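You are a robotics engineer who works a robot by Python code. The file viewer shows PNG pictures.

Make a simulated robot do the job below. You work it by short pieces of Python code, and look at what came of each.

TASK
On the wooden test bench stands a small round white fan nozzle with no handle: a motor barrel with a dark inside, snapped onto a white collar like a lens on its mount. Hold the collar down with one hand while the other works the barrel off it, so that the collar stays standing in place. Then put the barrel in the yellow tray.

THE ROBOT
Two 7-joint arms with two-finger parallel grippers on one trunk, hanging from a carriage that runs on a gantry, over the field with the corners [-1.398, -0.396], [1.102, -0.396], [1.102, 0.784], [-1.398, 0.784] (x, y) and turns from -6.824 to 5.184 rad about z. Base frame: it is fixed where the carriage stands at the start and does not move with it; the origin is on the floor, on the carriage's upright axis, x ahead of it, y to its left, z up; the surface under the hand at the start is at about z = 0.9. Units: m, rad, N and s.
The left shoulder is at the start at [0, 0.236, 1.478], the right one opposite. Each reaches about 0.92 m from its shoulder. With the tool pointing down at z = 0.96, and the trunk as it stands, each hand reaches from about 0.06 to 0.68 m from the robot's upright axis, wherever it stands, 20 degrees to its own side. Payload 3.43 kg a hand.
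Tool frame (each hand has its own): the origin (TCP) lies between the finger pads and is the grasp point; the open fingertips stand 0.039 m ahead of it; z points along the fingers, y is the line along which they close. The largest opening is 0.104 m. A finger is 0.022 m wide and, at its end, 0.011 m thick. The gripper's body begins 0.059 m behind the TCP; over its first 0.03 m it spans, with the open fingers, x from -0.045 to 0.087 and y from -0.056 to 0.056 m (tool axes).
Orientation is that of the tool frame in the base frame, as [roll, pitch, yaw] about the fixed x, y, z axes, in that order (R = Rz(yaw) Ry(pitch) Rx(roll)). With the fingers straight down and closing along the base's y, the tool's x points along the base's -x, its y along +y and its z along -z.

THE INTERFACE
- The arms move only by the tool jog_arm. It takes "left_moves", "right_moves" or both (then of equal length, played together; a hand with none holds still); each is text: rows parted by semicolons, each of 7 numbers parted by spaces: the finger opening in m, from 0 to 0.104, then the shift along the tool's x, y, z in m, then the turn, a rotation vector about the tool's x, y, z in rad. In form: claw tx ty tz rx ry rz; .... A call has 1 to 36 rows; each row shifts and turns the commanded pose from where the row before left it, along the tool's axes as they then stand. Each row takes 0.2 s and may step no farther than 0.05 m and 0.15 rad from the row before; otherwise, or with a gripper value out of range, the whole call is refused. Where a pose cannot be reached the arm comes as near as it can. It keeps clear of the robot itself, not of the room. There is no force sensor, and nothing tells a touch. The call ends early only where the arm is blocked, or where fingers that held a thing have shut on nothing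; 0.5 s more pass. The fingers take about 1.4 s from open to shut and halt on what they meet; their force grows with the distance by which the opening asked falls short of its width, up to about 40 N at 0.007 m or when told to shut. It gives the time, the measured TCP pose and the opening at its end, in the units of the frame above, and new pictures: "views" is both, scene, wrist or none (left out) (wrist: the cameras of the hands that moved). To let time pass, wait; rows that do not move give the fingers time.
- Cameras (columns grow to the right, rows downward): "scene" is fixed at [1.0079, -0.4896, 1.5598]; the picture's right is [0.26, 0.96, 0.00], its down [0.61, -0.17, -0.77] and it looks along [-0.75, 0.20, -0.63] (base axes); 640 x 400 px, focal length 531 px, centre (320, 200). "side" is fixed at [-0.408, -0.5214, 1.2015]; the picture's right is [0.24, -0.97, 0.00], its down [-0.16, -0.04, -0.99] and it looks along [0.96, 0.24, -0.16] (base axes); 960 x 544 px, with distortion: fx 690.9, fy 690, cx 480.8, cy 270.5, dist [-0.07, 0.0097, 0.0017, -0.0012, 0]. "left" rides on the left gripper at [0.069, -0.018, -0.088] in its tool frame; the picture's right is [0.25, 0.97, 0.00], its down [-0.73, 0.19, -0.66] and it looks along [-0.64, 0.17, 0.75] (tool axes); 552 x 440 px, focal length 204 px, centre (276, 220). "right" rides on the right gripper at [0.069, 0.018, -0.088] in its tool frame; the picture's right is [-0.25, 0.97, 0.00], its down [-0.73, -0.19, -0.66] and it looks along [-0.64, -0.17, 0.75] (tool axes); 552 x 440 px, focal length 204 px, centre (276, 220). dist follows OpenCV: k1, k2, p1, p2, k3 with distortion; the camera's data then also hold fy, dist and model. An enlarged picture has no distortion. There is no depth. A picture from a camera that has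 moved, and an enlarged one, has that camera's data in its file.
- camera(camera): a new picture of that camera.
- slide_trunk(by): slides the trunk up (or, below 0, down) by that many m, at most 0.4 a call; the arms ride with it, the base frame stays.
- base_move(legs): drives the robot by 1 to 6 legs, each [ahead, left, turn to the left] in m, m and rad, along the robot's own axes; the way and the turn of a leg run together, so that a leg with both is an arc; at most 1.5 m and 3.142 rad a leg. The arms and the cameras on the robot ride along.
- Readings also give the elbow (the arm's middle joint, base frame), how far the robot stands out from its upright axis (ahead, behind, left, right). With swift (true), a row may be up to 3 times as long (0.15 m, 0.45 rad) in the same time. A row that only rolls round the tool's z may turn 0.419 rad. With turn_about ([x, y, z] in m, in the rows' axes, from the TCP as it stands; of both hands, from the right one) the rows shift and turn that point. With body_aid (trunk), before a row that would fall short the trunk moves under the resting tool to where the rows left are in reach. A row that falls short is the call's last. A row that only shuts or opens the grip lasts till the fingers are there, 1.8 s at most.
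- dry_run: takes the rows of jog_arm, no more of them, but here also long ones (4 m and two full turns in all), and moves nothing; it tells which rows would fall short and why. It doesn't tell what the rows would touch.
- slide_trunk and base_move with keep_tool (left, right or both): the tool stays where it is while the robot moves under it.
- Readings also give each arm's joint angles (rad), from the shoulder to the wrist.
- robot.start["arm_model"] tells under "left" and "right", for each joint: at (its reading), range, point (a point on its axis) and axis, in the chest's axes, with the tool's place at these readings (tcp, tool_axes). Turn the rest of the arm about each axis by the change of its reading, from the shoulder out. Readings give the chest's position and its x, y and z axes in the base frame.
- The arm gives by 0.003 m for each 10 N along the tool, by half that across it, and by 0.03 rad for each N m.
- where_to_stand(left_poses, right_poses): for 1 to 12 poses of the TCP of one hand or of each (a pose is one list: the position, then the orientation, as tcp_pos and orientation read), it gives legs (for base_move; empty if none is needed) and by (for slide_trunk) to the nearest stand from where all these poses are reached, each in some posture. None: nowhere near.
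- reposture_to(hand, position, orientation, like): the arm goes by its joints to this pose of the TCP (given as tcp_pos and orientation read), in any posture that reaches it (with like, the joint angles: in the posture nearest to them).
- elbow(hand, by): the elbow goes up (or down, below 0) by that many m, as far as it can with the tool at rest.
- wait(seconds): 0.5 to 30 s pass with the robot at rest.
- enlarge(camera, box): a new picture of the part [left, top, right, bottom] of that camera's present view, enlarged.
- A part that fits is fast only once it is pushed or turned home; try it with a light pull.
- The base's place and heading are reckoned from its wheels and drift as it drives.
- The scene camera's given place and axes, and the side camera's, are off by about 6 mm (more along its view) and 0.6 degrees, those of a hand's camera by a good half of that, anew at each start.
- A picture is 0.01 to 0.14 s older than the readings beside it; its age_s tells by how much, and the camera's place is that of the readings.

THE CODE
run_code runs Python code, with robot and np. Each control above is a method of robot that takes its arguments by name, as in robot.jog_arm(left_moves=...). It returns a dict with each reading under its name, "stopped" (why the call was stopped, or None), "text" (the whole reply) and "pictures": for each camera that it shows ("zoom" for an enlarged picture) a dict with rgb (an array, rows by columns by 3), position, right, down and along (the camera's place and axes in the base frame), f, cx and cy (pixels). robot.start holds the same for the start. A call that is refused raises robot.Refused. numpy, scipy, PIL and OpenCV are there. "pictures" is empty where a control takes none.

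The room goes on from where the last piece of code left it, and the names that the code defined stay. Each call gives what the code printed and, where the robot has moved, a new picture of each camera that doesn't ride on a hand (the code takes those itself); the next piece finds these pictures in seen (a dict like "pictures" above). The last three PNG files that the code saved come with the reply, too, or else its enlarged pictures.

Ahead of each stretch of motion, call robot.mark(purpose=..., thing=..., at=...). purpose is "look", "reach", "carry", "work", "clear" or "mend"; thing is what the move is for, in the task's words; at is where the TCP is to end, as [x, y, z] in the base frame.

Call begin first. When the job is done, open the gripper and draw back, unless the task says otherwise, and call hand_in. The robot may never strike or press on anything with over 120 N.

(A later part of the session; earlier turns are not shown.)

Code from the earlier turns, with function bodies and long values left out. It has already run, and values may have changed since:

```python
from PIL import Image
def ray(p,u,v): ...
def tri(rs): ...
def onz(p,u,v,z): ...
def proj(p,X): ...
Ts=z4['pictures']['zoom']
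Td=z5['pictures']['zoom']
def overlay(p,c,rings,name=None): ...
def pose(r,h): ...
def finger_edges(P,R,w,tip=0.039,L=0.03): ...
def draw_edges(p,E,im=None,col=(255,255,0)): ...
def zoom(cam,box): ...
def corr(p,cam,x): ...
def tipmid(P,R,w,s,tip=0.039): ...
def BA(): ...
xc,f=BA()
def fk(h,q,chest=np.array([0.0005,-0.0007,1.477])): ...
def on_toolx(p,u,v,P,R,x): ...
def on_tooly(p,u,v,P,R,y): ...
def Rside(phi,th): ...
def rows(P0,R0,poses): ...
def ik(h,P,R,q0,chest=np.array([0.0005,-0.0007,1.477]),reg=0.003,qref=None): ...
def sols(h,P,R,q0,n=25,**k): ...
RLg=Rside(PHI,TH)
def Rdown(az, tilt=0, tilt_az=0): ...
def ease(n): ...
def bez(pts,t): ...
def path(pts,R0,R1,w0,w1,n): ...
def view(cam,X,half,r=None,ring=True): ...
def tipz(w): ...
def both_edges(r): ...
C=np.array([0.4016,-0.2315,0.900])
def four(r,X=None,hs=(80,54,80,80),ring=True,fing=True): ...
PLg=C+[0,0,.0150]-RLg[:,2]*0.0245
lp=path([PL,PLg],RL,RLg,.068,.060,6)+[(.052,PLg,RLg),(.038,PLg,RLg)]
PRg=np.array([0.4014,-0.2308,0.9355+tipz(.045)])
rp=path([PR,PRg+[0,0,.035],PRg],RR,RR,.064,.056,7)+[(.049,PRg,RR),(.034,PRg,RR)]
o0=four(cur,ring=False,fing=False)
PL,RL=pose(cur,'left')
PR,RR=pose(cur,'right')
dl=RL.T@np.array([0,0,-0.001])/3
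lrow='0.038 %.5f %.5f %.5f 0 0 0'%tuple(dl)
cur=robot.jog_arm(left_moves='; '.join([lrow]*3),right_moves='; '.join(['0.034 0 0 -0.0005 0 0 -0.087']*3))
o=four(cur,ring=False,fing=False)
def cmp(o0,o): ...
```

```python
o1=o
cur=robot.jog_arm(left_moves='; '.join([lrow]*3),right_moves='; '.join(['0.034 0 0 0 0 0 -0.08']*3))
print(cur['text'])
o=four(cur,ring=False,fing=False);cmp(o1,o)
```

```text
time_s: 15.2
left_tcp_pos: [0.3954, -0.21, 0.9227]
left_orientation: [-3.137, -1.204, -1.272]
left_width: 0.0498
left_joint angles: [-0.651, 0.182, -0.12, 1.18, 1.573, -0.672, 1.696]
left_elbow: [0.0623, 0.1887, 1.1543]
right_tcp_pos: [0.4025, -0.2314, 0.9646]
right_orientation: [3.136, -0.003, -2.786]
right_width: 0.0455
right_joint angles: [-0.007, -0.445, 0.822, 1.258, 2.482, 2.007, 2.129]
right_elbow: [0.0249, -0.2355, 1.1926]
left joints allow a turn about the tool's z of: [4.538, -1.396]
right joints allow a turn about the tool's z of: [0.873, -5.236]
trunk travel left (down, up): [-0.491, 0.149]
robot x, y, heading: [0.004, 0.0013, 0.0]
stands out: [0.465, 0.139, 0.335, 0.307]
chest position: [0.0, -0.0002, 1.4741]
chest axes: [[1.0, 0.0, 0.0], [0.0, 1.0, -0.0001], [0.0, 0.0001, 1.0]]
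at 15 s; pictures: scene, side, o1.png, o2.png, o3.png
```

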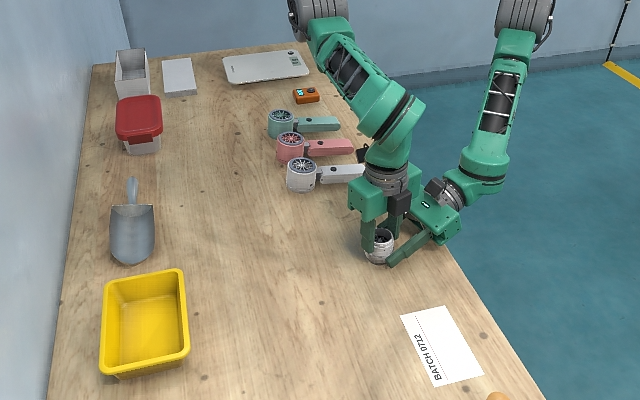

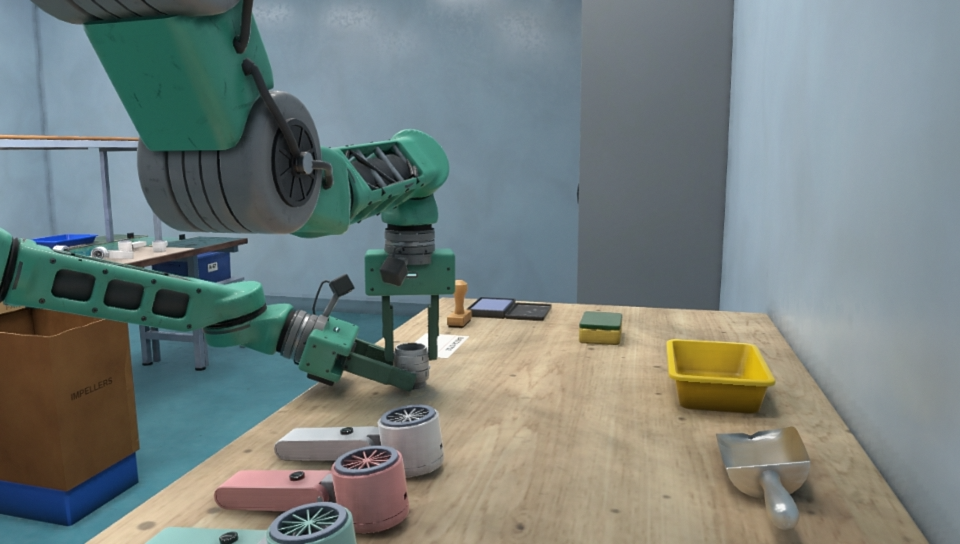

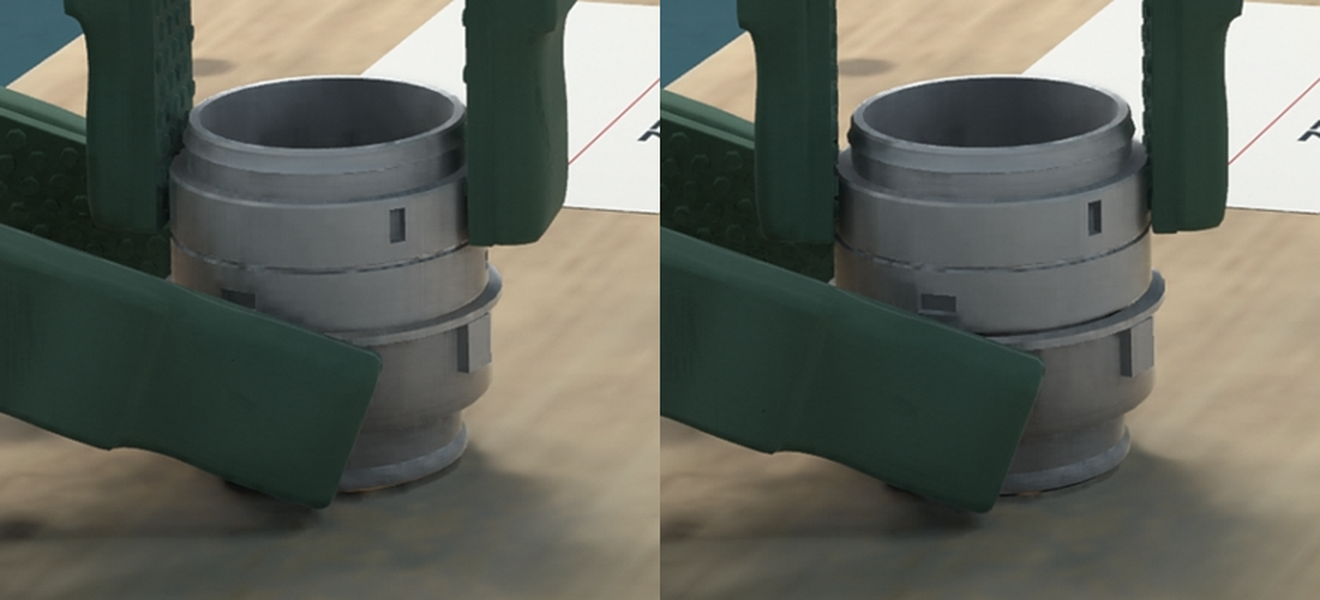

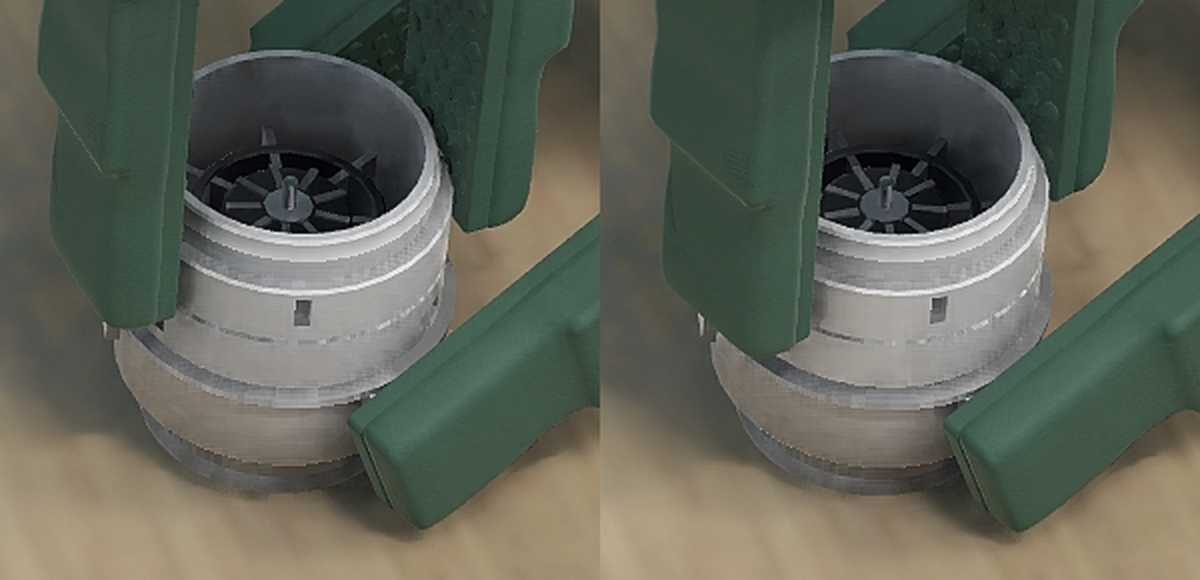

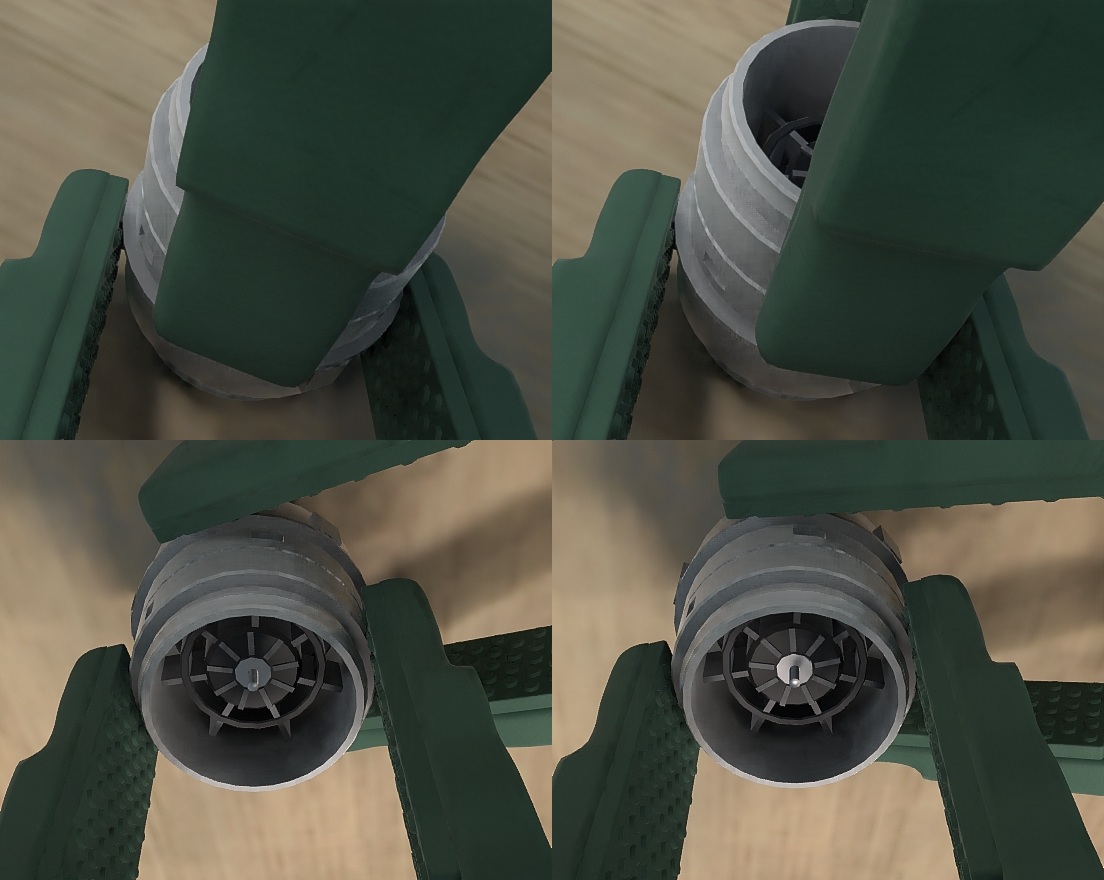

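```python
o2=o
robot.mark(purpose='work',thing='motor barrel',at=[0.402,-0.231,1.0])
cur=robot.jog_arm(right_moves='0.034 0 0 -0.0015 0 0 -0.02; 0.034 0 0 -0.0025 0 0 -0.01')
print(cur['text'])
o=four(cur,ring=False,fing=False);cmp(o2,o)
```

```text
time_s: 15.9
left_tcp_pos: [0.3946, -0.2099, 0.9244]
left_orientation: [-3.135, -1.208, -1.276]
left_width: 0.0498
left_joint angles: [-0.649, 0.18, -0.12, 1.185, 1.576, -0.674, 1.696]
left_elbow: [0.0623, 0.1887, 1.1543]
right_tcp_pos: [0.4011, -0.2311, 0.9666]
right_orientation: [3.139, 0.003, -2.759]
right_width: 0.0455
right_joint angles: [-0.009, -0.452, 0.826, 1.264, 2.48, 2.007, 2.103]
right_elbow: [0.0245, -0.2358, 1.1932]
right joints allow a turn about the tool's z of: [0.873, -5.236]
trunk travel left (down, up): [-0.491, 0.149]
robot x, y, heading: [0.004, 0.0013, 0.0]
stands out: [0.464, 0.141, 0.335, 0.307]
chest position: [0.0001, -0.0002, 1.4741]
chest axes: [[1.0, 0.0, 0.0001], [0.0, 1.0, -0.0001], [-0.0001, 0.0001, 1.0]]
at 16 s; pictures: scene, side, o1.png, o2.png, o3.png
```

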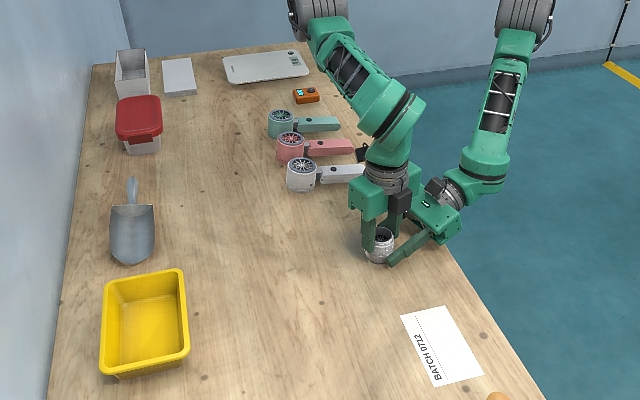

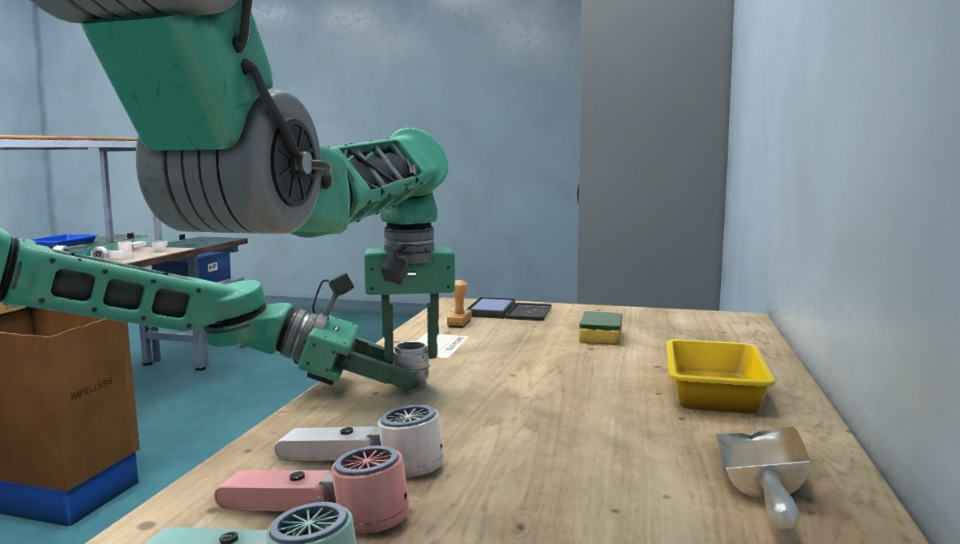

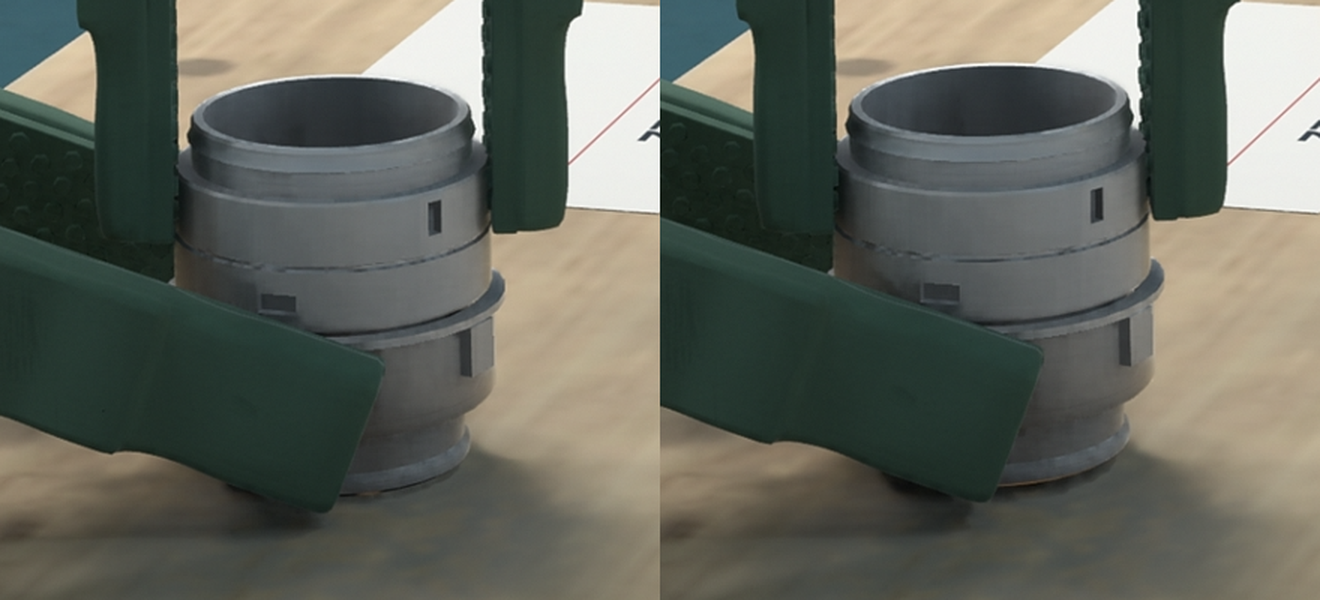

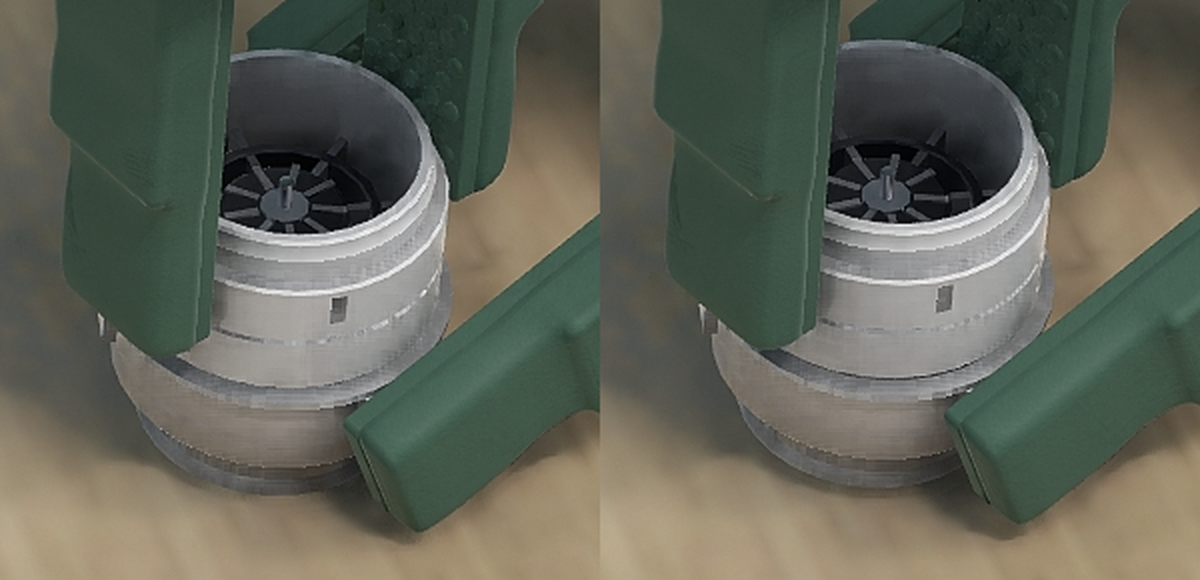

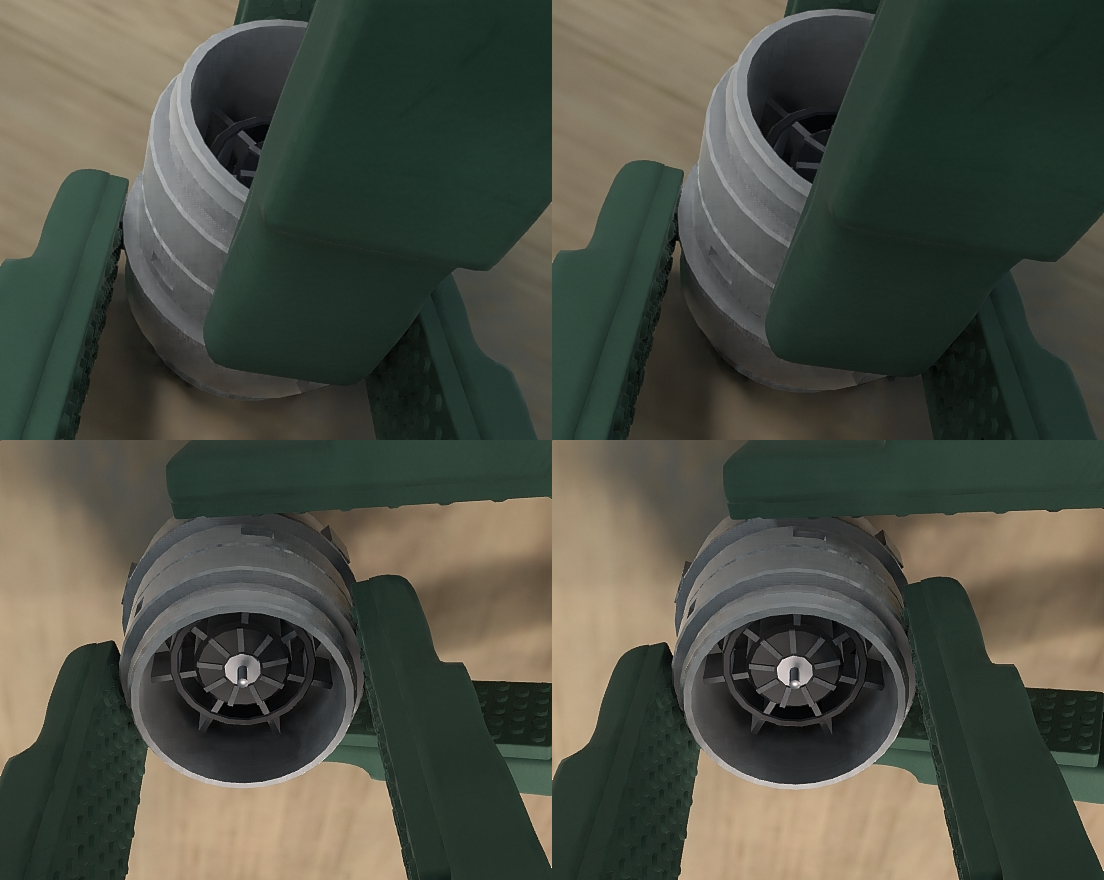

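```python
o3=o
dl=RL.T@np.array([0,0,-0.0015])/3
lrow='0.038 %.5f %.5f %.5f 0 0 0'%tuple(dl)
cur=robot.jog_arm(left_moves='; '.join([lrow]*3),right_moves='; '.join(['0.034 0 0 0.0006 0 0 -0.09']*3))
print(cur['text'])
o=four(cur,ring=False,fing=False);cmp(o3,o)
```

```text
time_s: 16.9
left_tcp_pos: [0.3951, -0.2104, 0.9226]
left_orientation: [-3.137, -1.207, -1.269]
left_width: 0.0498
left_joint angles: [-0.649, 0.185, -0.122, 1.176, 1.581, -0.672, 1.688]
left_elbow: [0.0605, 0.1901, 1.1572]
right_tcp_pos: [0.4029, -0.2319, 0.9657]
right_orientation: [3.14, 0.003, -2.49]
right_width: 0.0455
right_joint angles: [-0.009, -0.459, 0.843, 1.248, 2.482, 2.0, 1.838]
right_elbow: [0.0234, -0.2305, 1.193]
left joints allow a turn about the tool's z of: [4.538, -1.396]
right joints allow a turn about the tool's z of: [1.222, -4.887]
trunk travel left (down, up): [-0.491, 0.149]
robot x, y, heading: [0.004, 0.0013, 0.0]
stands out: [0.465, 0.142, 0.335, 0.307]
chest position: [0.0001, -0.0001, 1.4741]
chest axes: [[1.0, 0.0, 0.0001], [0.0, 1.0, 0.0], [-0.0001, 0.0, 1.0]]
at 17 s; pictures: scene, side, o1.png, o2.png, o3.png
```

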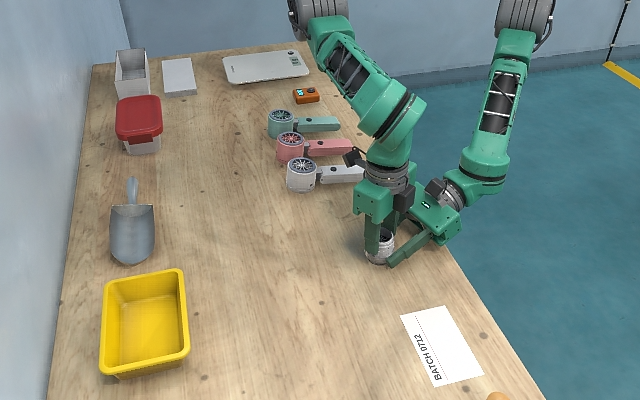

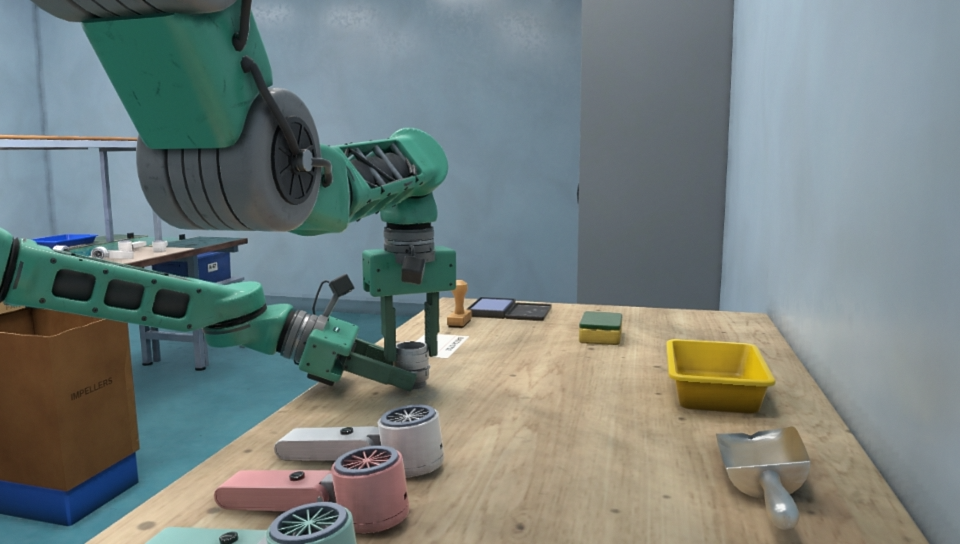

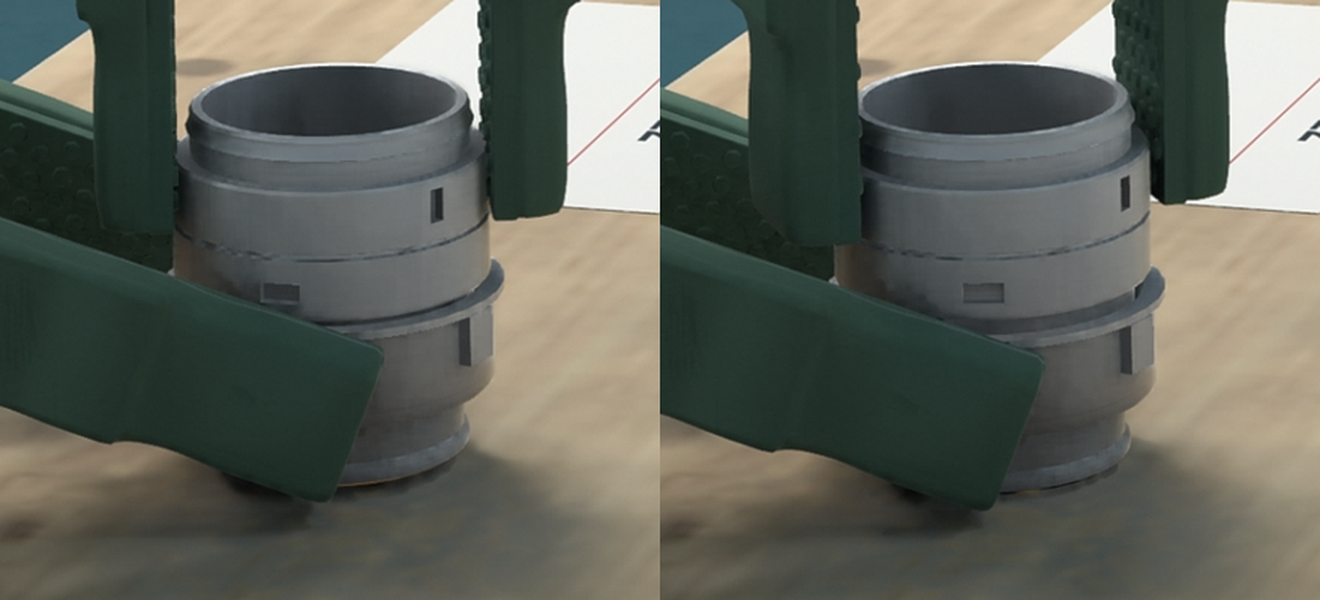

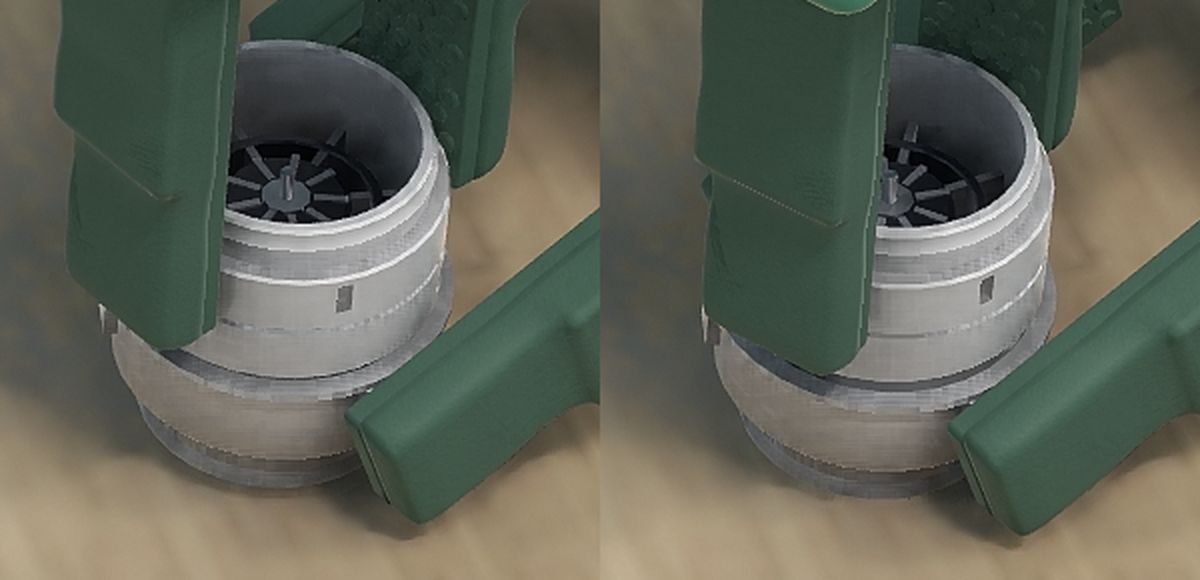

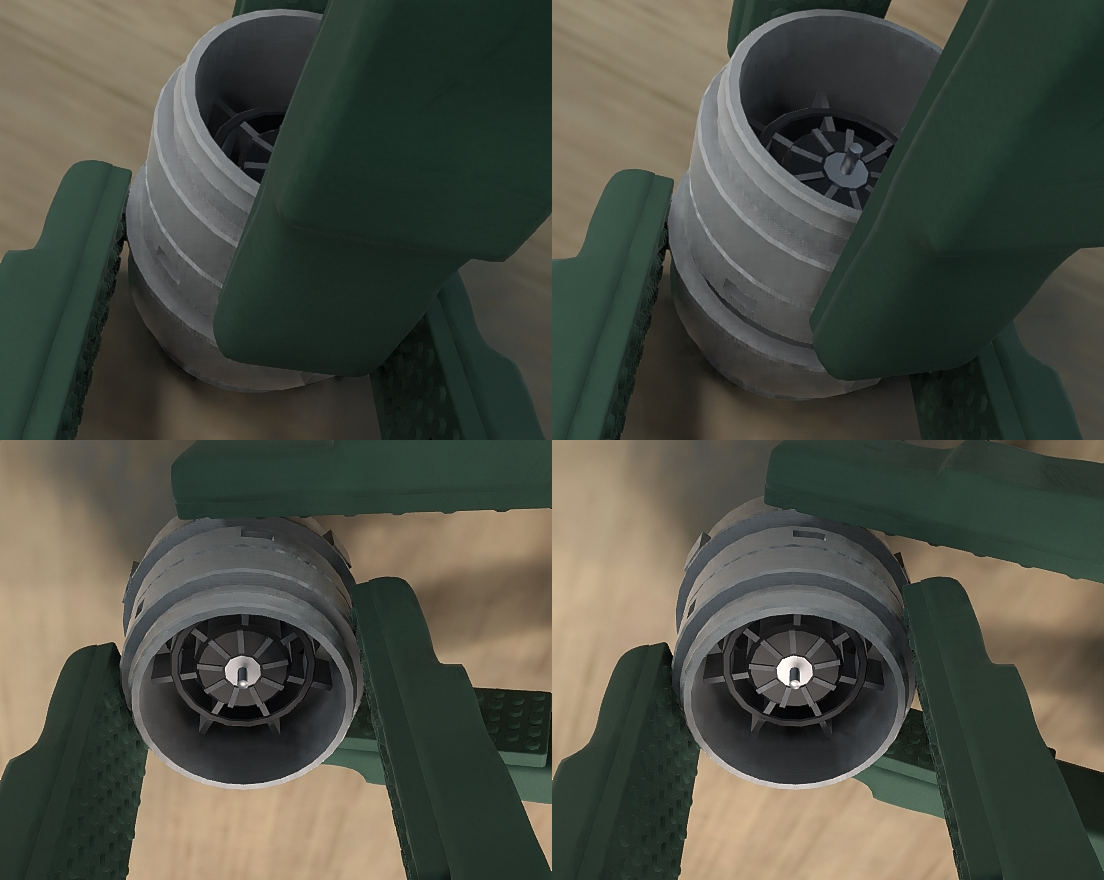

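```python
o4=o
dl=RL.T@np.array([0,0,-0.0018])/4
lrow='0.038 %.5f %.5f %.5f 0 0 0'%tuple(dl)
cur=robot.jog_arm(left_moves='; '.join([lrow]*4),right_moves='; '.join(['0.034 0 0 -0.0011 0 0 -0.08']*4))
print(cur['text'])
o=four(cur,ring=False,fing=False);cmp(o4,o)
```

```text
time_s: 18.5
left_tcp_pos: [0.3955, -0.2107, 0.9224]
left_orientation: [-3.133, -1.212, -1.286]
left_width: 0.0498
left_joint angles: [-0.644, 0.192, -0.124, 1.168, 1.597, -0.691, 1.676]
left_elbow: [0.0641, 0.1882, 1.1564]
right_tcp_pos: [0.4022, -0.2315, 0.9717]
right_orientation: [-3.137, 0.001, -2.159]
right_width: 0.0455
right_joint angles: [-0.01, -0.478, 0.876, 1.241, 2.477, 2.005, 1.506]
right_elbow: [0.0235, -0.2344, 1.1972]
left joints allow a turn about the tool's z of: [4.538, -1.396]
right joints allow a turn about the tool's z of: [1.571, -4.538]
trunk travel left (down, up): [-0.491, 0.149]
robot x, y, heading: [0.004, 0.0013, 0.0]
stands out: [0.464, 0.145, 0.335, 0.308]
chest position: [0.0003, -0.0003, 1.4741]
chest axes: [[1.0, 0.0, 0.0004], [0.0, 1.0, -0.0002], [-0.0004, 0.0002, 1.0]]
at 19 s; pictures: scene, side, o1.png, o2.png, o3.png
```

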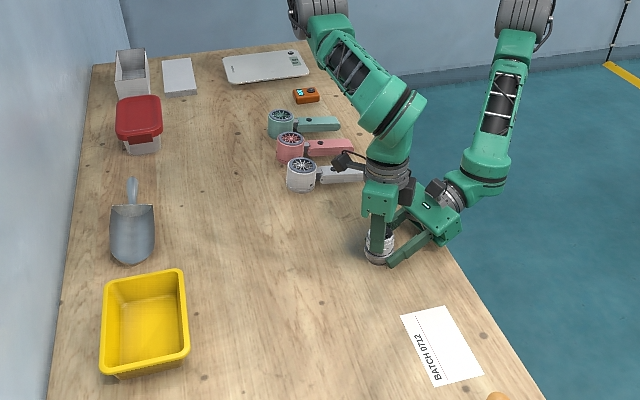

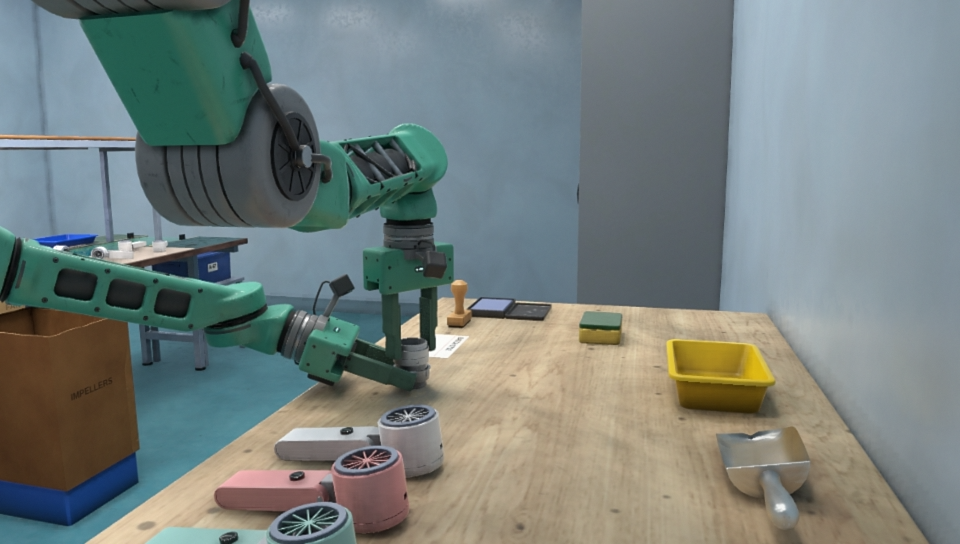

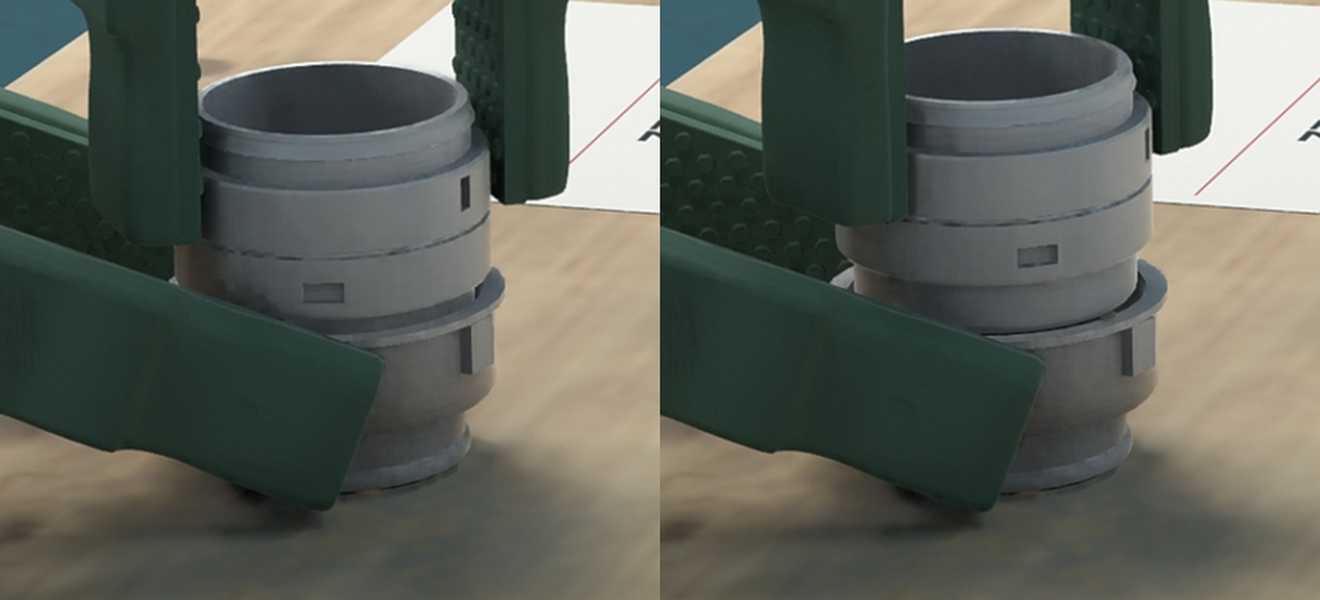

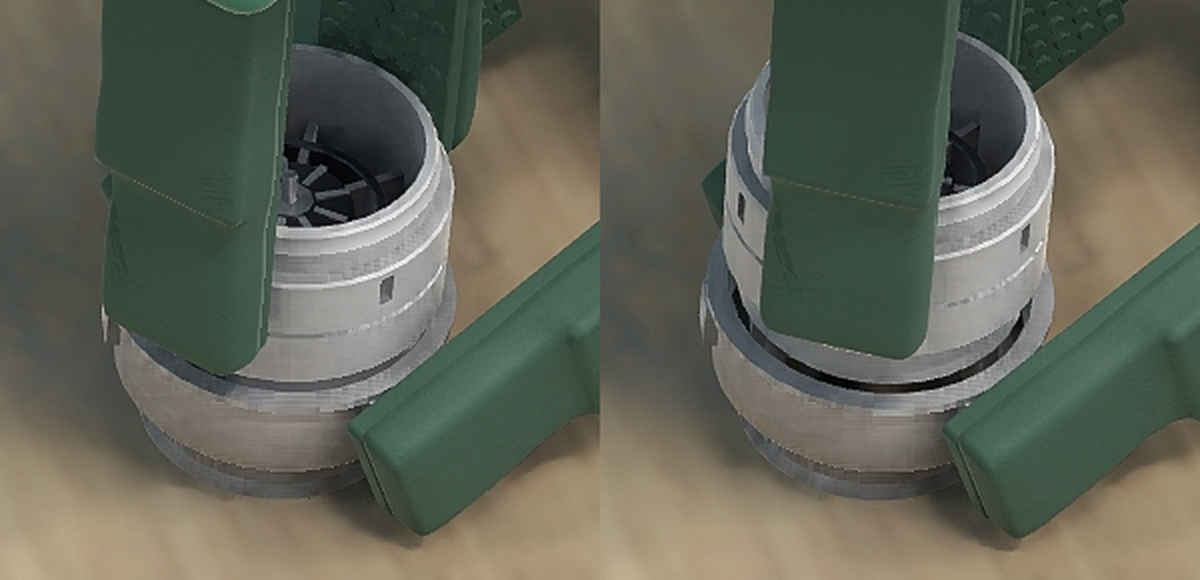

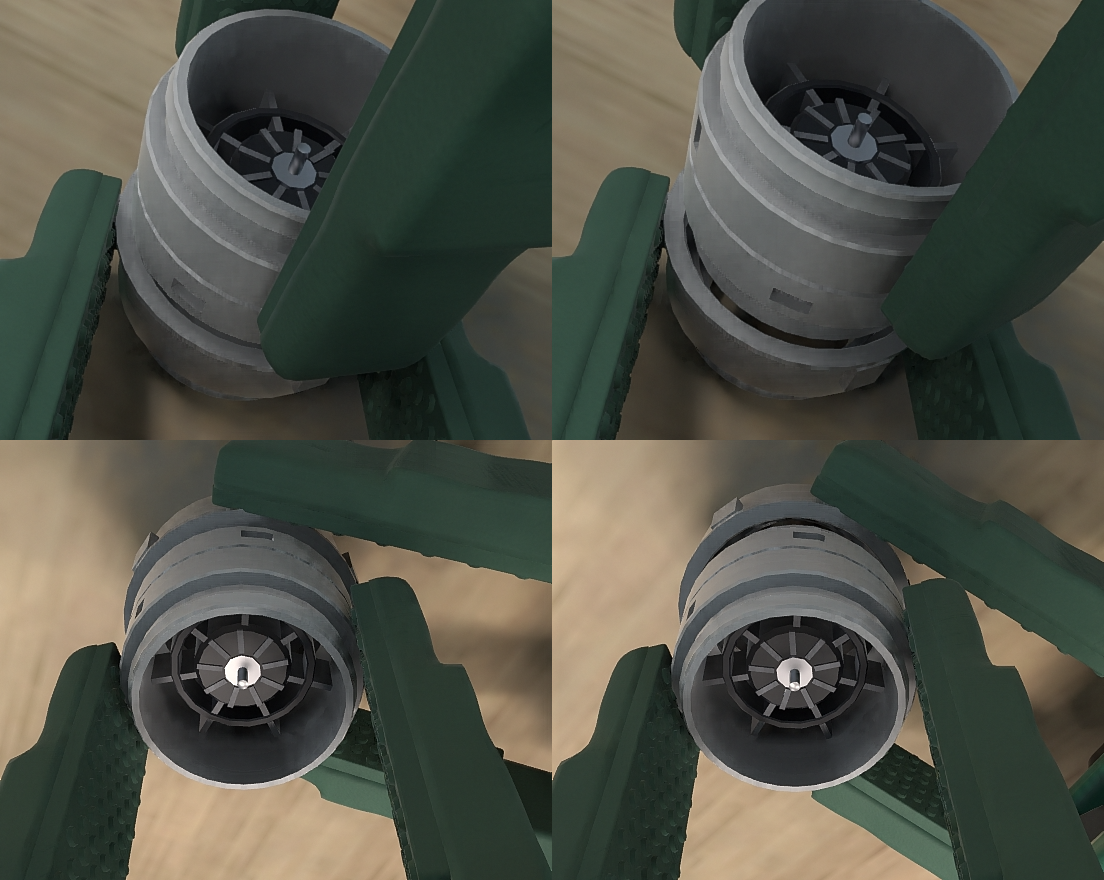

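```python
Tsc=corr(Ts,'scene',xc);Tdc=corr(Td,'side',xc)
cs=np.array([tri([ray(Tsc,*a_),ray(Tdc,*b_)])[0] for a_,b_ in [((380,282),(232,108)),((168,325),(640,128)),((180,92),(725,308)),((368,58),(250,275))]])
TC=cs.mean(0);print(cs,TC)
PL,RL=pose(cur,'left');PR,RR=pose(cur,'right')
RRc=Rdown(236.3)
PH=np.array([TC[0]-0.01,TC[1]+0.002,1.025])
rp=[(.034,PR+[0,0,dz],RR) for dz in (.003,.010,.022)]
P0=rp[-1][1]
pts=[P0,P0+[0,0,.10],PH+[0,0.02,.085],PH]
tt=np.linspace(0,1,400);cv=np.array([bez(pts,t) for t in tt]);sl_=np.r_[0,np.cumsum(np.linalg.norm(np.diff(cv,axis=0),axis=1))]
steps=np.array([18,26,34,41,45,46,46,46,43,37,29,20,12,5.]);steps*=sl_[-1]/steps.sum();print(steps.max())
for s in np.cumsum(steps): rp.append((.034,bez(pts,np.interp(s,sl_,tt)),RRc))
lp=[(.038,PL+[0,0,.0046*min(1,max(0,(i-2)/4))],RL) for i in range(len(rp))]
d=robot.dry_run(left_moves=rows(PL,RL,lp+[lp[-1]]),right_moves=rows(PR,RR,rp+[(.034,PH-[0,0,.078],RRc)]));print(d['text'])
if 'every row' in d['text'] and steps.max()<.0495:
    robot.mark(purpose='carry',thing='motor barrel',at=[float(PH[0]),float(PH[1]),0.95])
    cur=robot.jog_arm(left_moves=rows(PL,RL,lp),right_moves=rows(PR,RR,rp),views='wrist')
    print(cur['text'])
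    zb,i1=view('side',PH-[0,0,.07],80,cur,False);i1.save('o1.png')
    zc,i2=view('side',C+[0,0.005,.035],80,None,True);i2.save('o2.png')
    Image.fromarray(np.hstack([cur['pictures'][k]['rgb'] for k in ('left','right')])).save('o3.png')
```

```text
[[ 0.5405 -0.5671  0.944 ]
 [ 0.5391 -0.6689  0.9456]
 [ 0.3867 -0.6674  0.9466]
 [ 0.3872 -0.5652  0.9457]] [ 0.4634 -0.6172  0.9455]
0.044970746267234664
every row is in reach
time_s: 23.0
left_tcp_pos: [0.3962, -0.2101, 0.9233]
left_orientation: [-3.138, -1.203, -1.281]
left_width: 0.0498
left_joint angles: [-0.646, 0.192, -0.124, 1.162, 1.587, -0.688, 1.682]
left_elbow: [0.0642, 0.1858, 1.1629]
right_tcp_pos: [0.4531, -0.616, 1.0237]
right_orientation: [3.138, 0.0, -2.161]
right_width: 0.0455
right_joint angles: [0.7, 0.363, 0.654, 0.557, 2.52, 1.922, 0.84]
right_elbow: [0.1652, -0.3734, 1.2747]
left joints allow a turn about the tool's z of: [4.538, -1.396]
right joints allow a turn about the tool's z of: [2.094, -3.84]
trunk travel left (down, up): [-0.491, 0.149]
robot x, y, heading: [0.004, 0.0013, 0.0]
stands out: [0.512, 0.1, 0.335, 0.687]
chest position: [-0.0011, 0.0003, 1.4778]
chest axes: [[1.0, 0.0, 0.0001], [0.0, 1.0, 0.0], [-0.0001, 0.0, 1.0]]
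at 23 s; pictures: scene, side, o1.png, o2.png, o3.png
```

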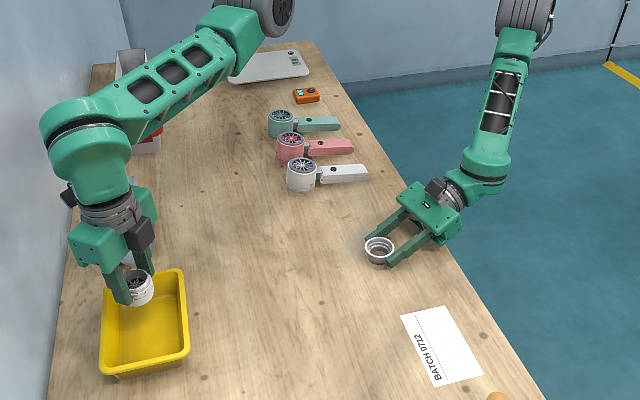

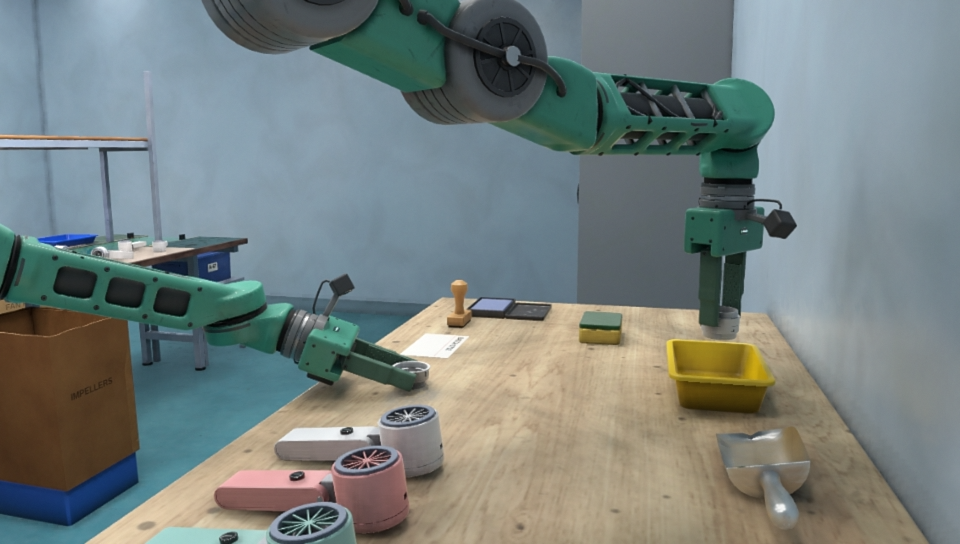

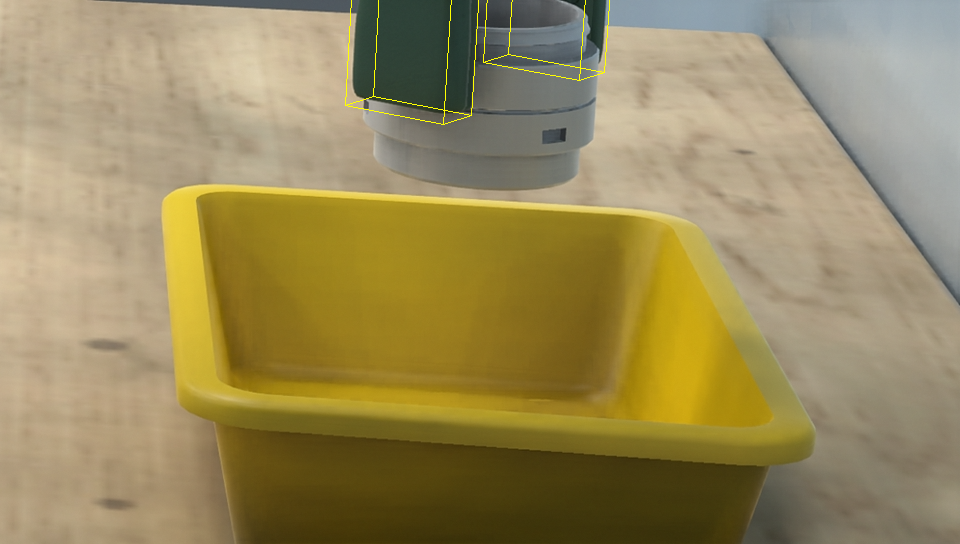

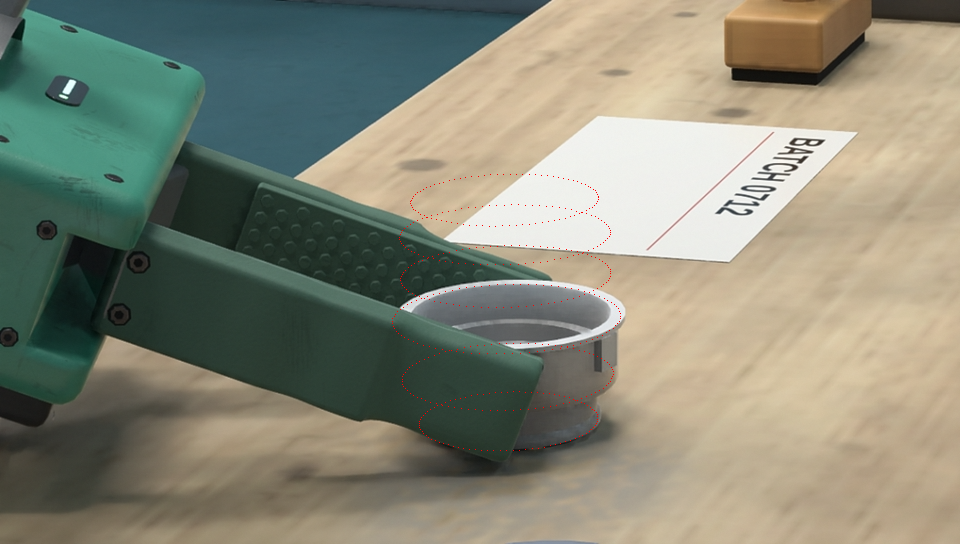

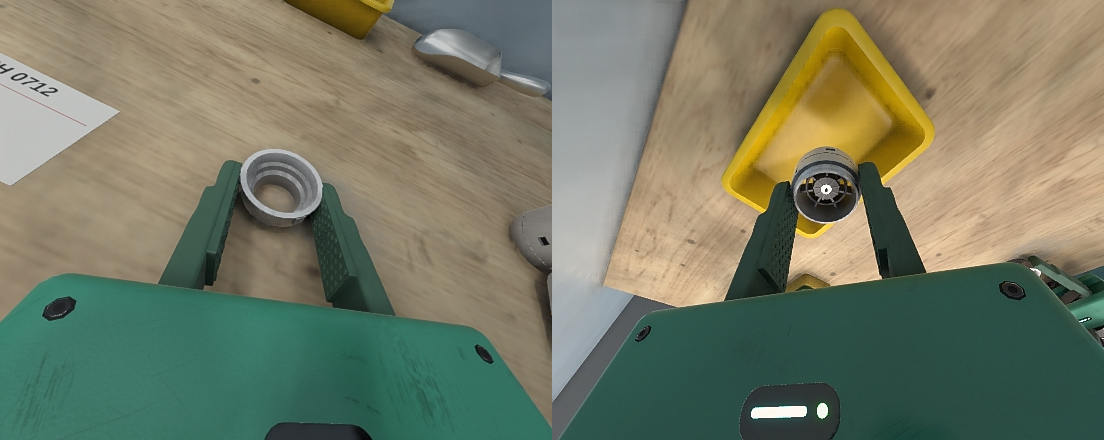

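```python
PL,RL=pose(cur,'left');PR,RR=pose(cur,'right')
o_,d_=ray(corr(zb,'side',xc),476,162);B=o_+d_*(PR[0]-o_[0])/d_[0];print(B,PR[2]-B[2])
drop=B[2]-0.9025
assert 0.07<drop<0.082
PD=PR-[0,0,drop]
rp=[(.034,PR-[0,0,drop*f_],RR) for f_ in (.08,.28,.53,.75,.9,.97,1)]
lp=[(.068,PL,RL)]*len(rp)
robot.mark(purpose='carry',thing='motor barrel',at=[float(v) for v in PD])
cur=robot.jog_arm(left_moves=rows(PL,RL,lp),right_moves=rows(PR,RR,rp),views='wrist')
print(cur['text'],PD)
_,i1=view('scene',PD-[0,0,.03],56,None,False);i1.save('o1.png')
_,i2=view('side',C+[0,0.005,.035],80,None,False);i2.save('o2.png')
_,i3=view('right',PD-[0,0,.035],110,None,False)
Image.fromarray(np.hstack([cur['pictures']['left']['rgb'],np.array(i3)])).save('o3.png')
```

```text
[ 0.4531 -0.6166  0.9781] 0.04557608983855088
time_s: 24.6
left_tcp_pos: [0.3963, -0.2103, 0.9234]
left_orientation: [-3.138, -1.203, -1.281]
left_width: 0.0683
left_joint angles: [-0.646, 0.192, -0.124, 1.162, 1.587, -0.688, 1.682]
left_elbow: [0.0642, 0.1858, 1.1629]
right_tcp_pos: [0.4536, -0.6149, 0.9505]
right_orientation: [3.138, 0.0, -2.161]
right_width: 0.0455
right_joint angles: [0.696, 0.487, 0.431, 0.48, 2.632, 1.679, 0.955]
right_elbow: [0.1766, -0.3827, 1.2691]
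left joints allow a turn about the tool's z of: [4.538, -1.396]
right joints allow a turn about the tool's z of: [2.094, -4.014]
trunk travel left (down, up): [-0.491, 0.149]
robot x, y, heading: [0.004, 0.0013, 0.0]
stands out: [0.513, 0.1, 0.335, 0.686]
chest position: [-0.001, 0.0002, 1.4779]
chest axes: [[1.0, 0.0, 0.0001], [0.0, 1.0, -0.0001], [-0.0001, 0.0001, 1.0]] [ 0.4531 -0.616   0.9481]
at 25 s; pictures: scene, side, o1.png, o2.png, o3.png
```

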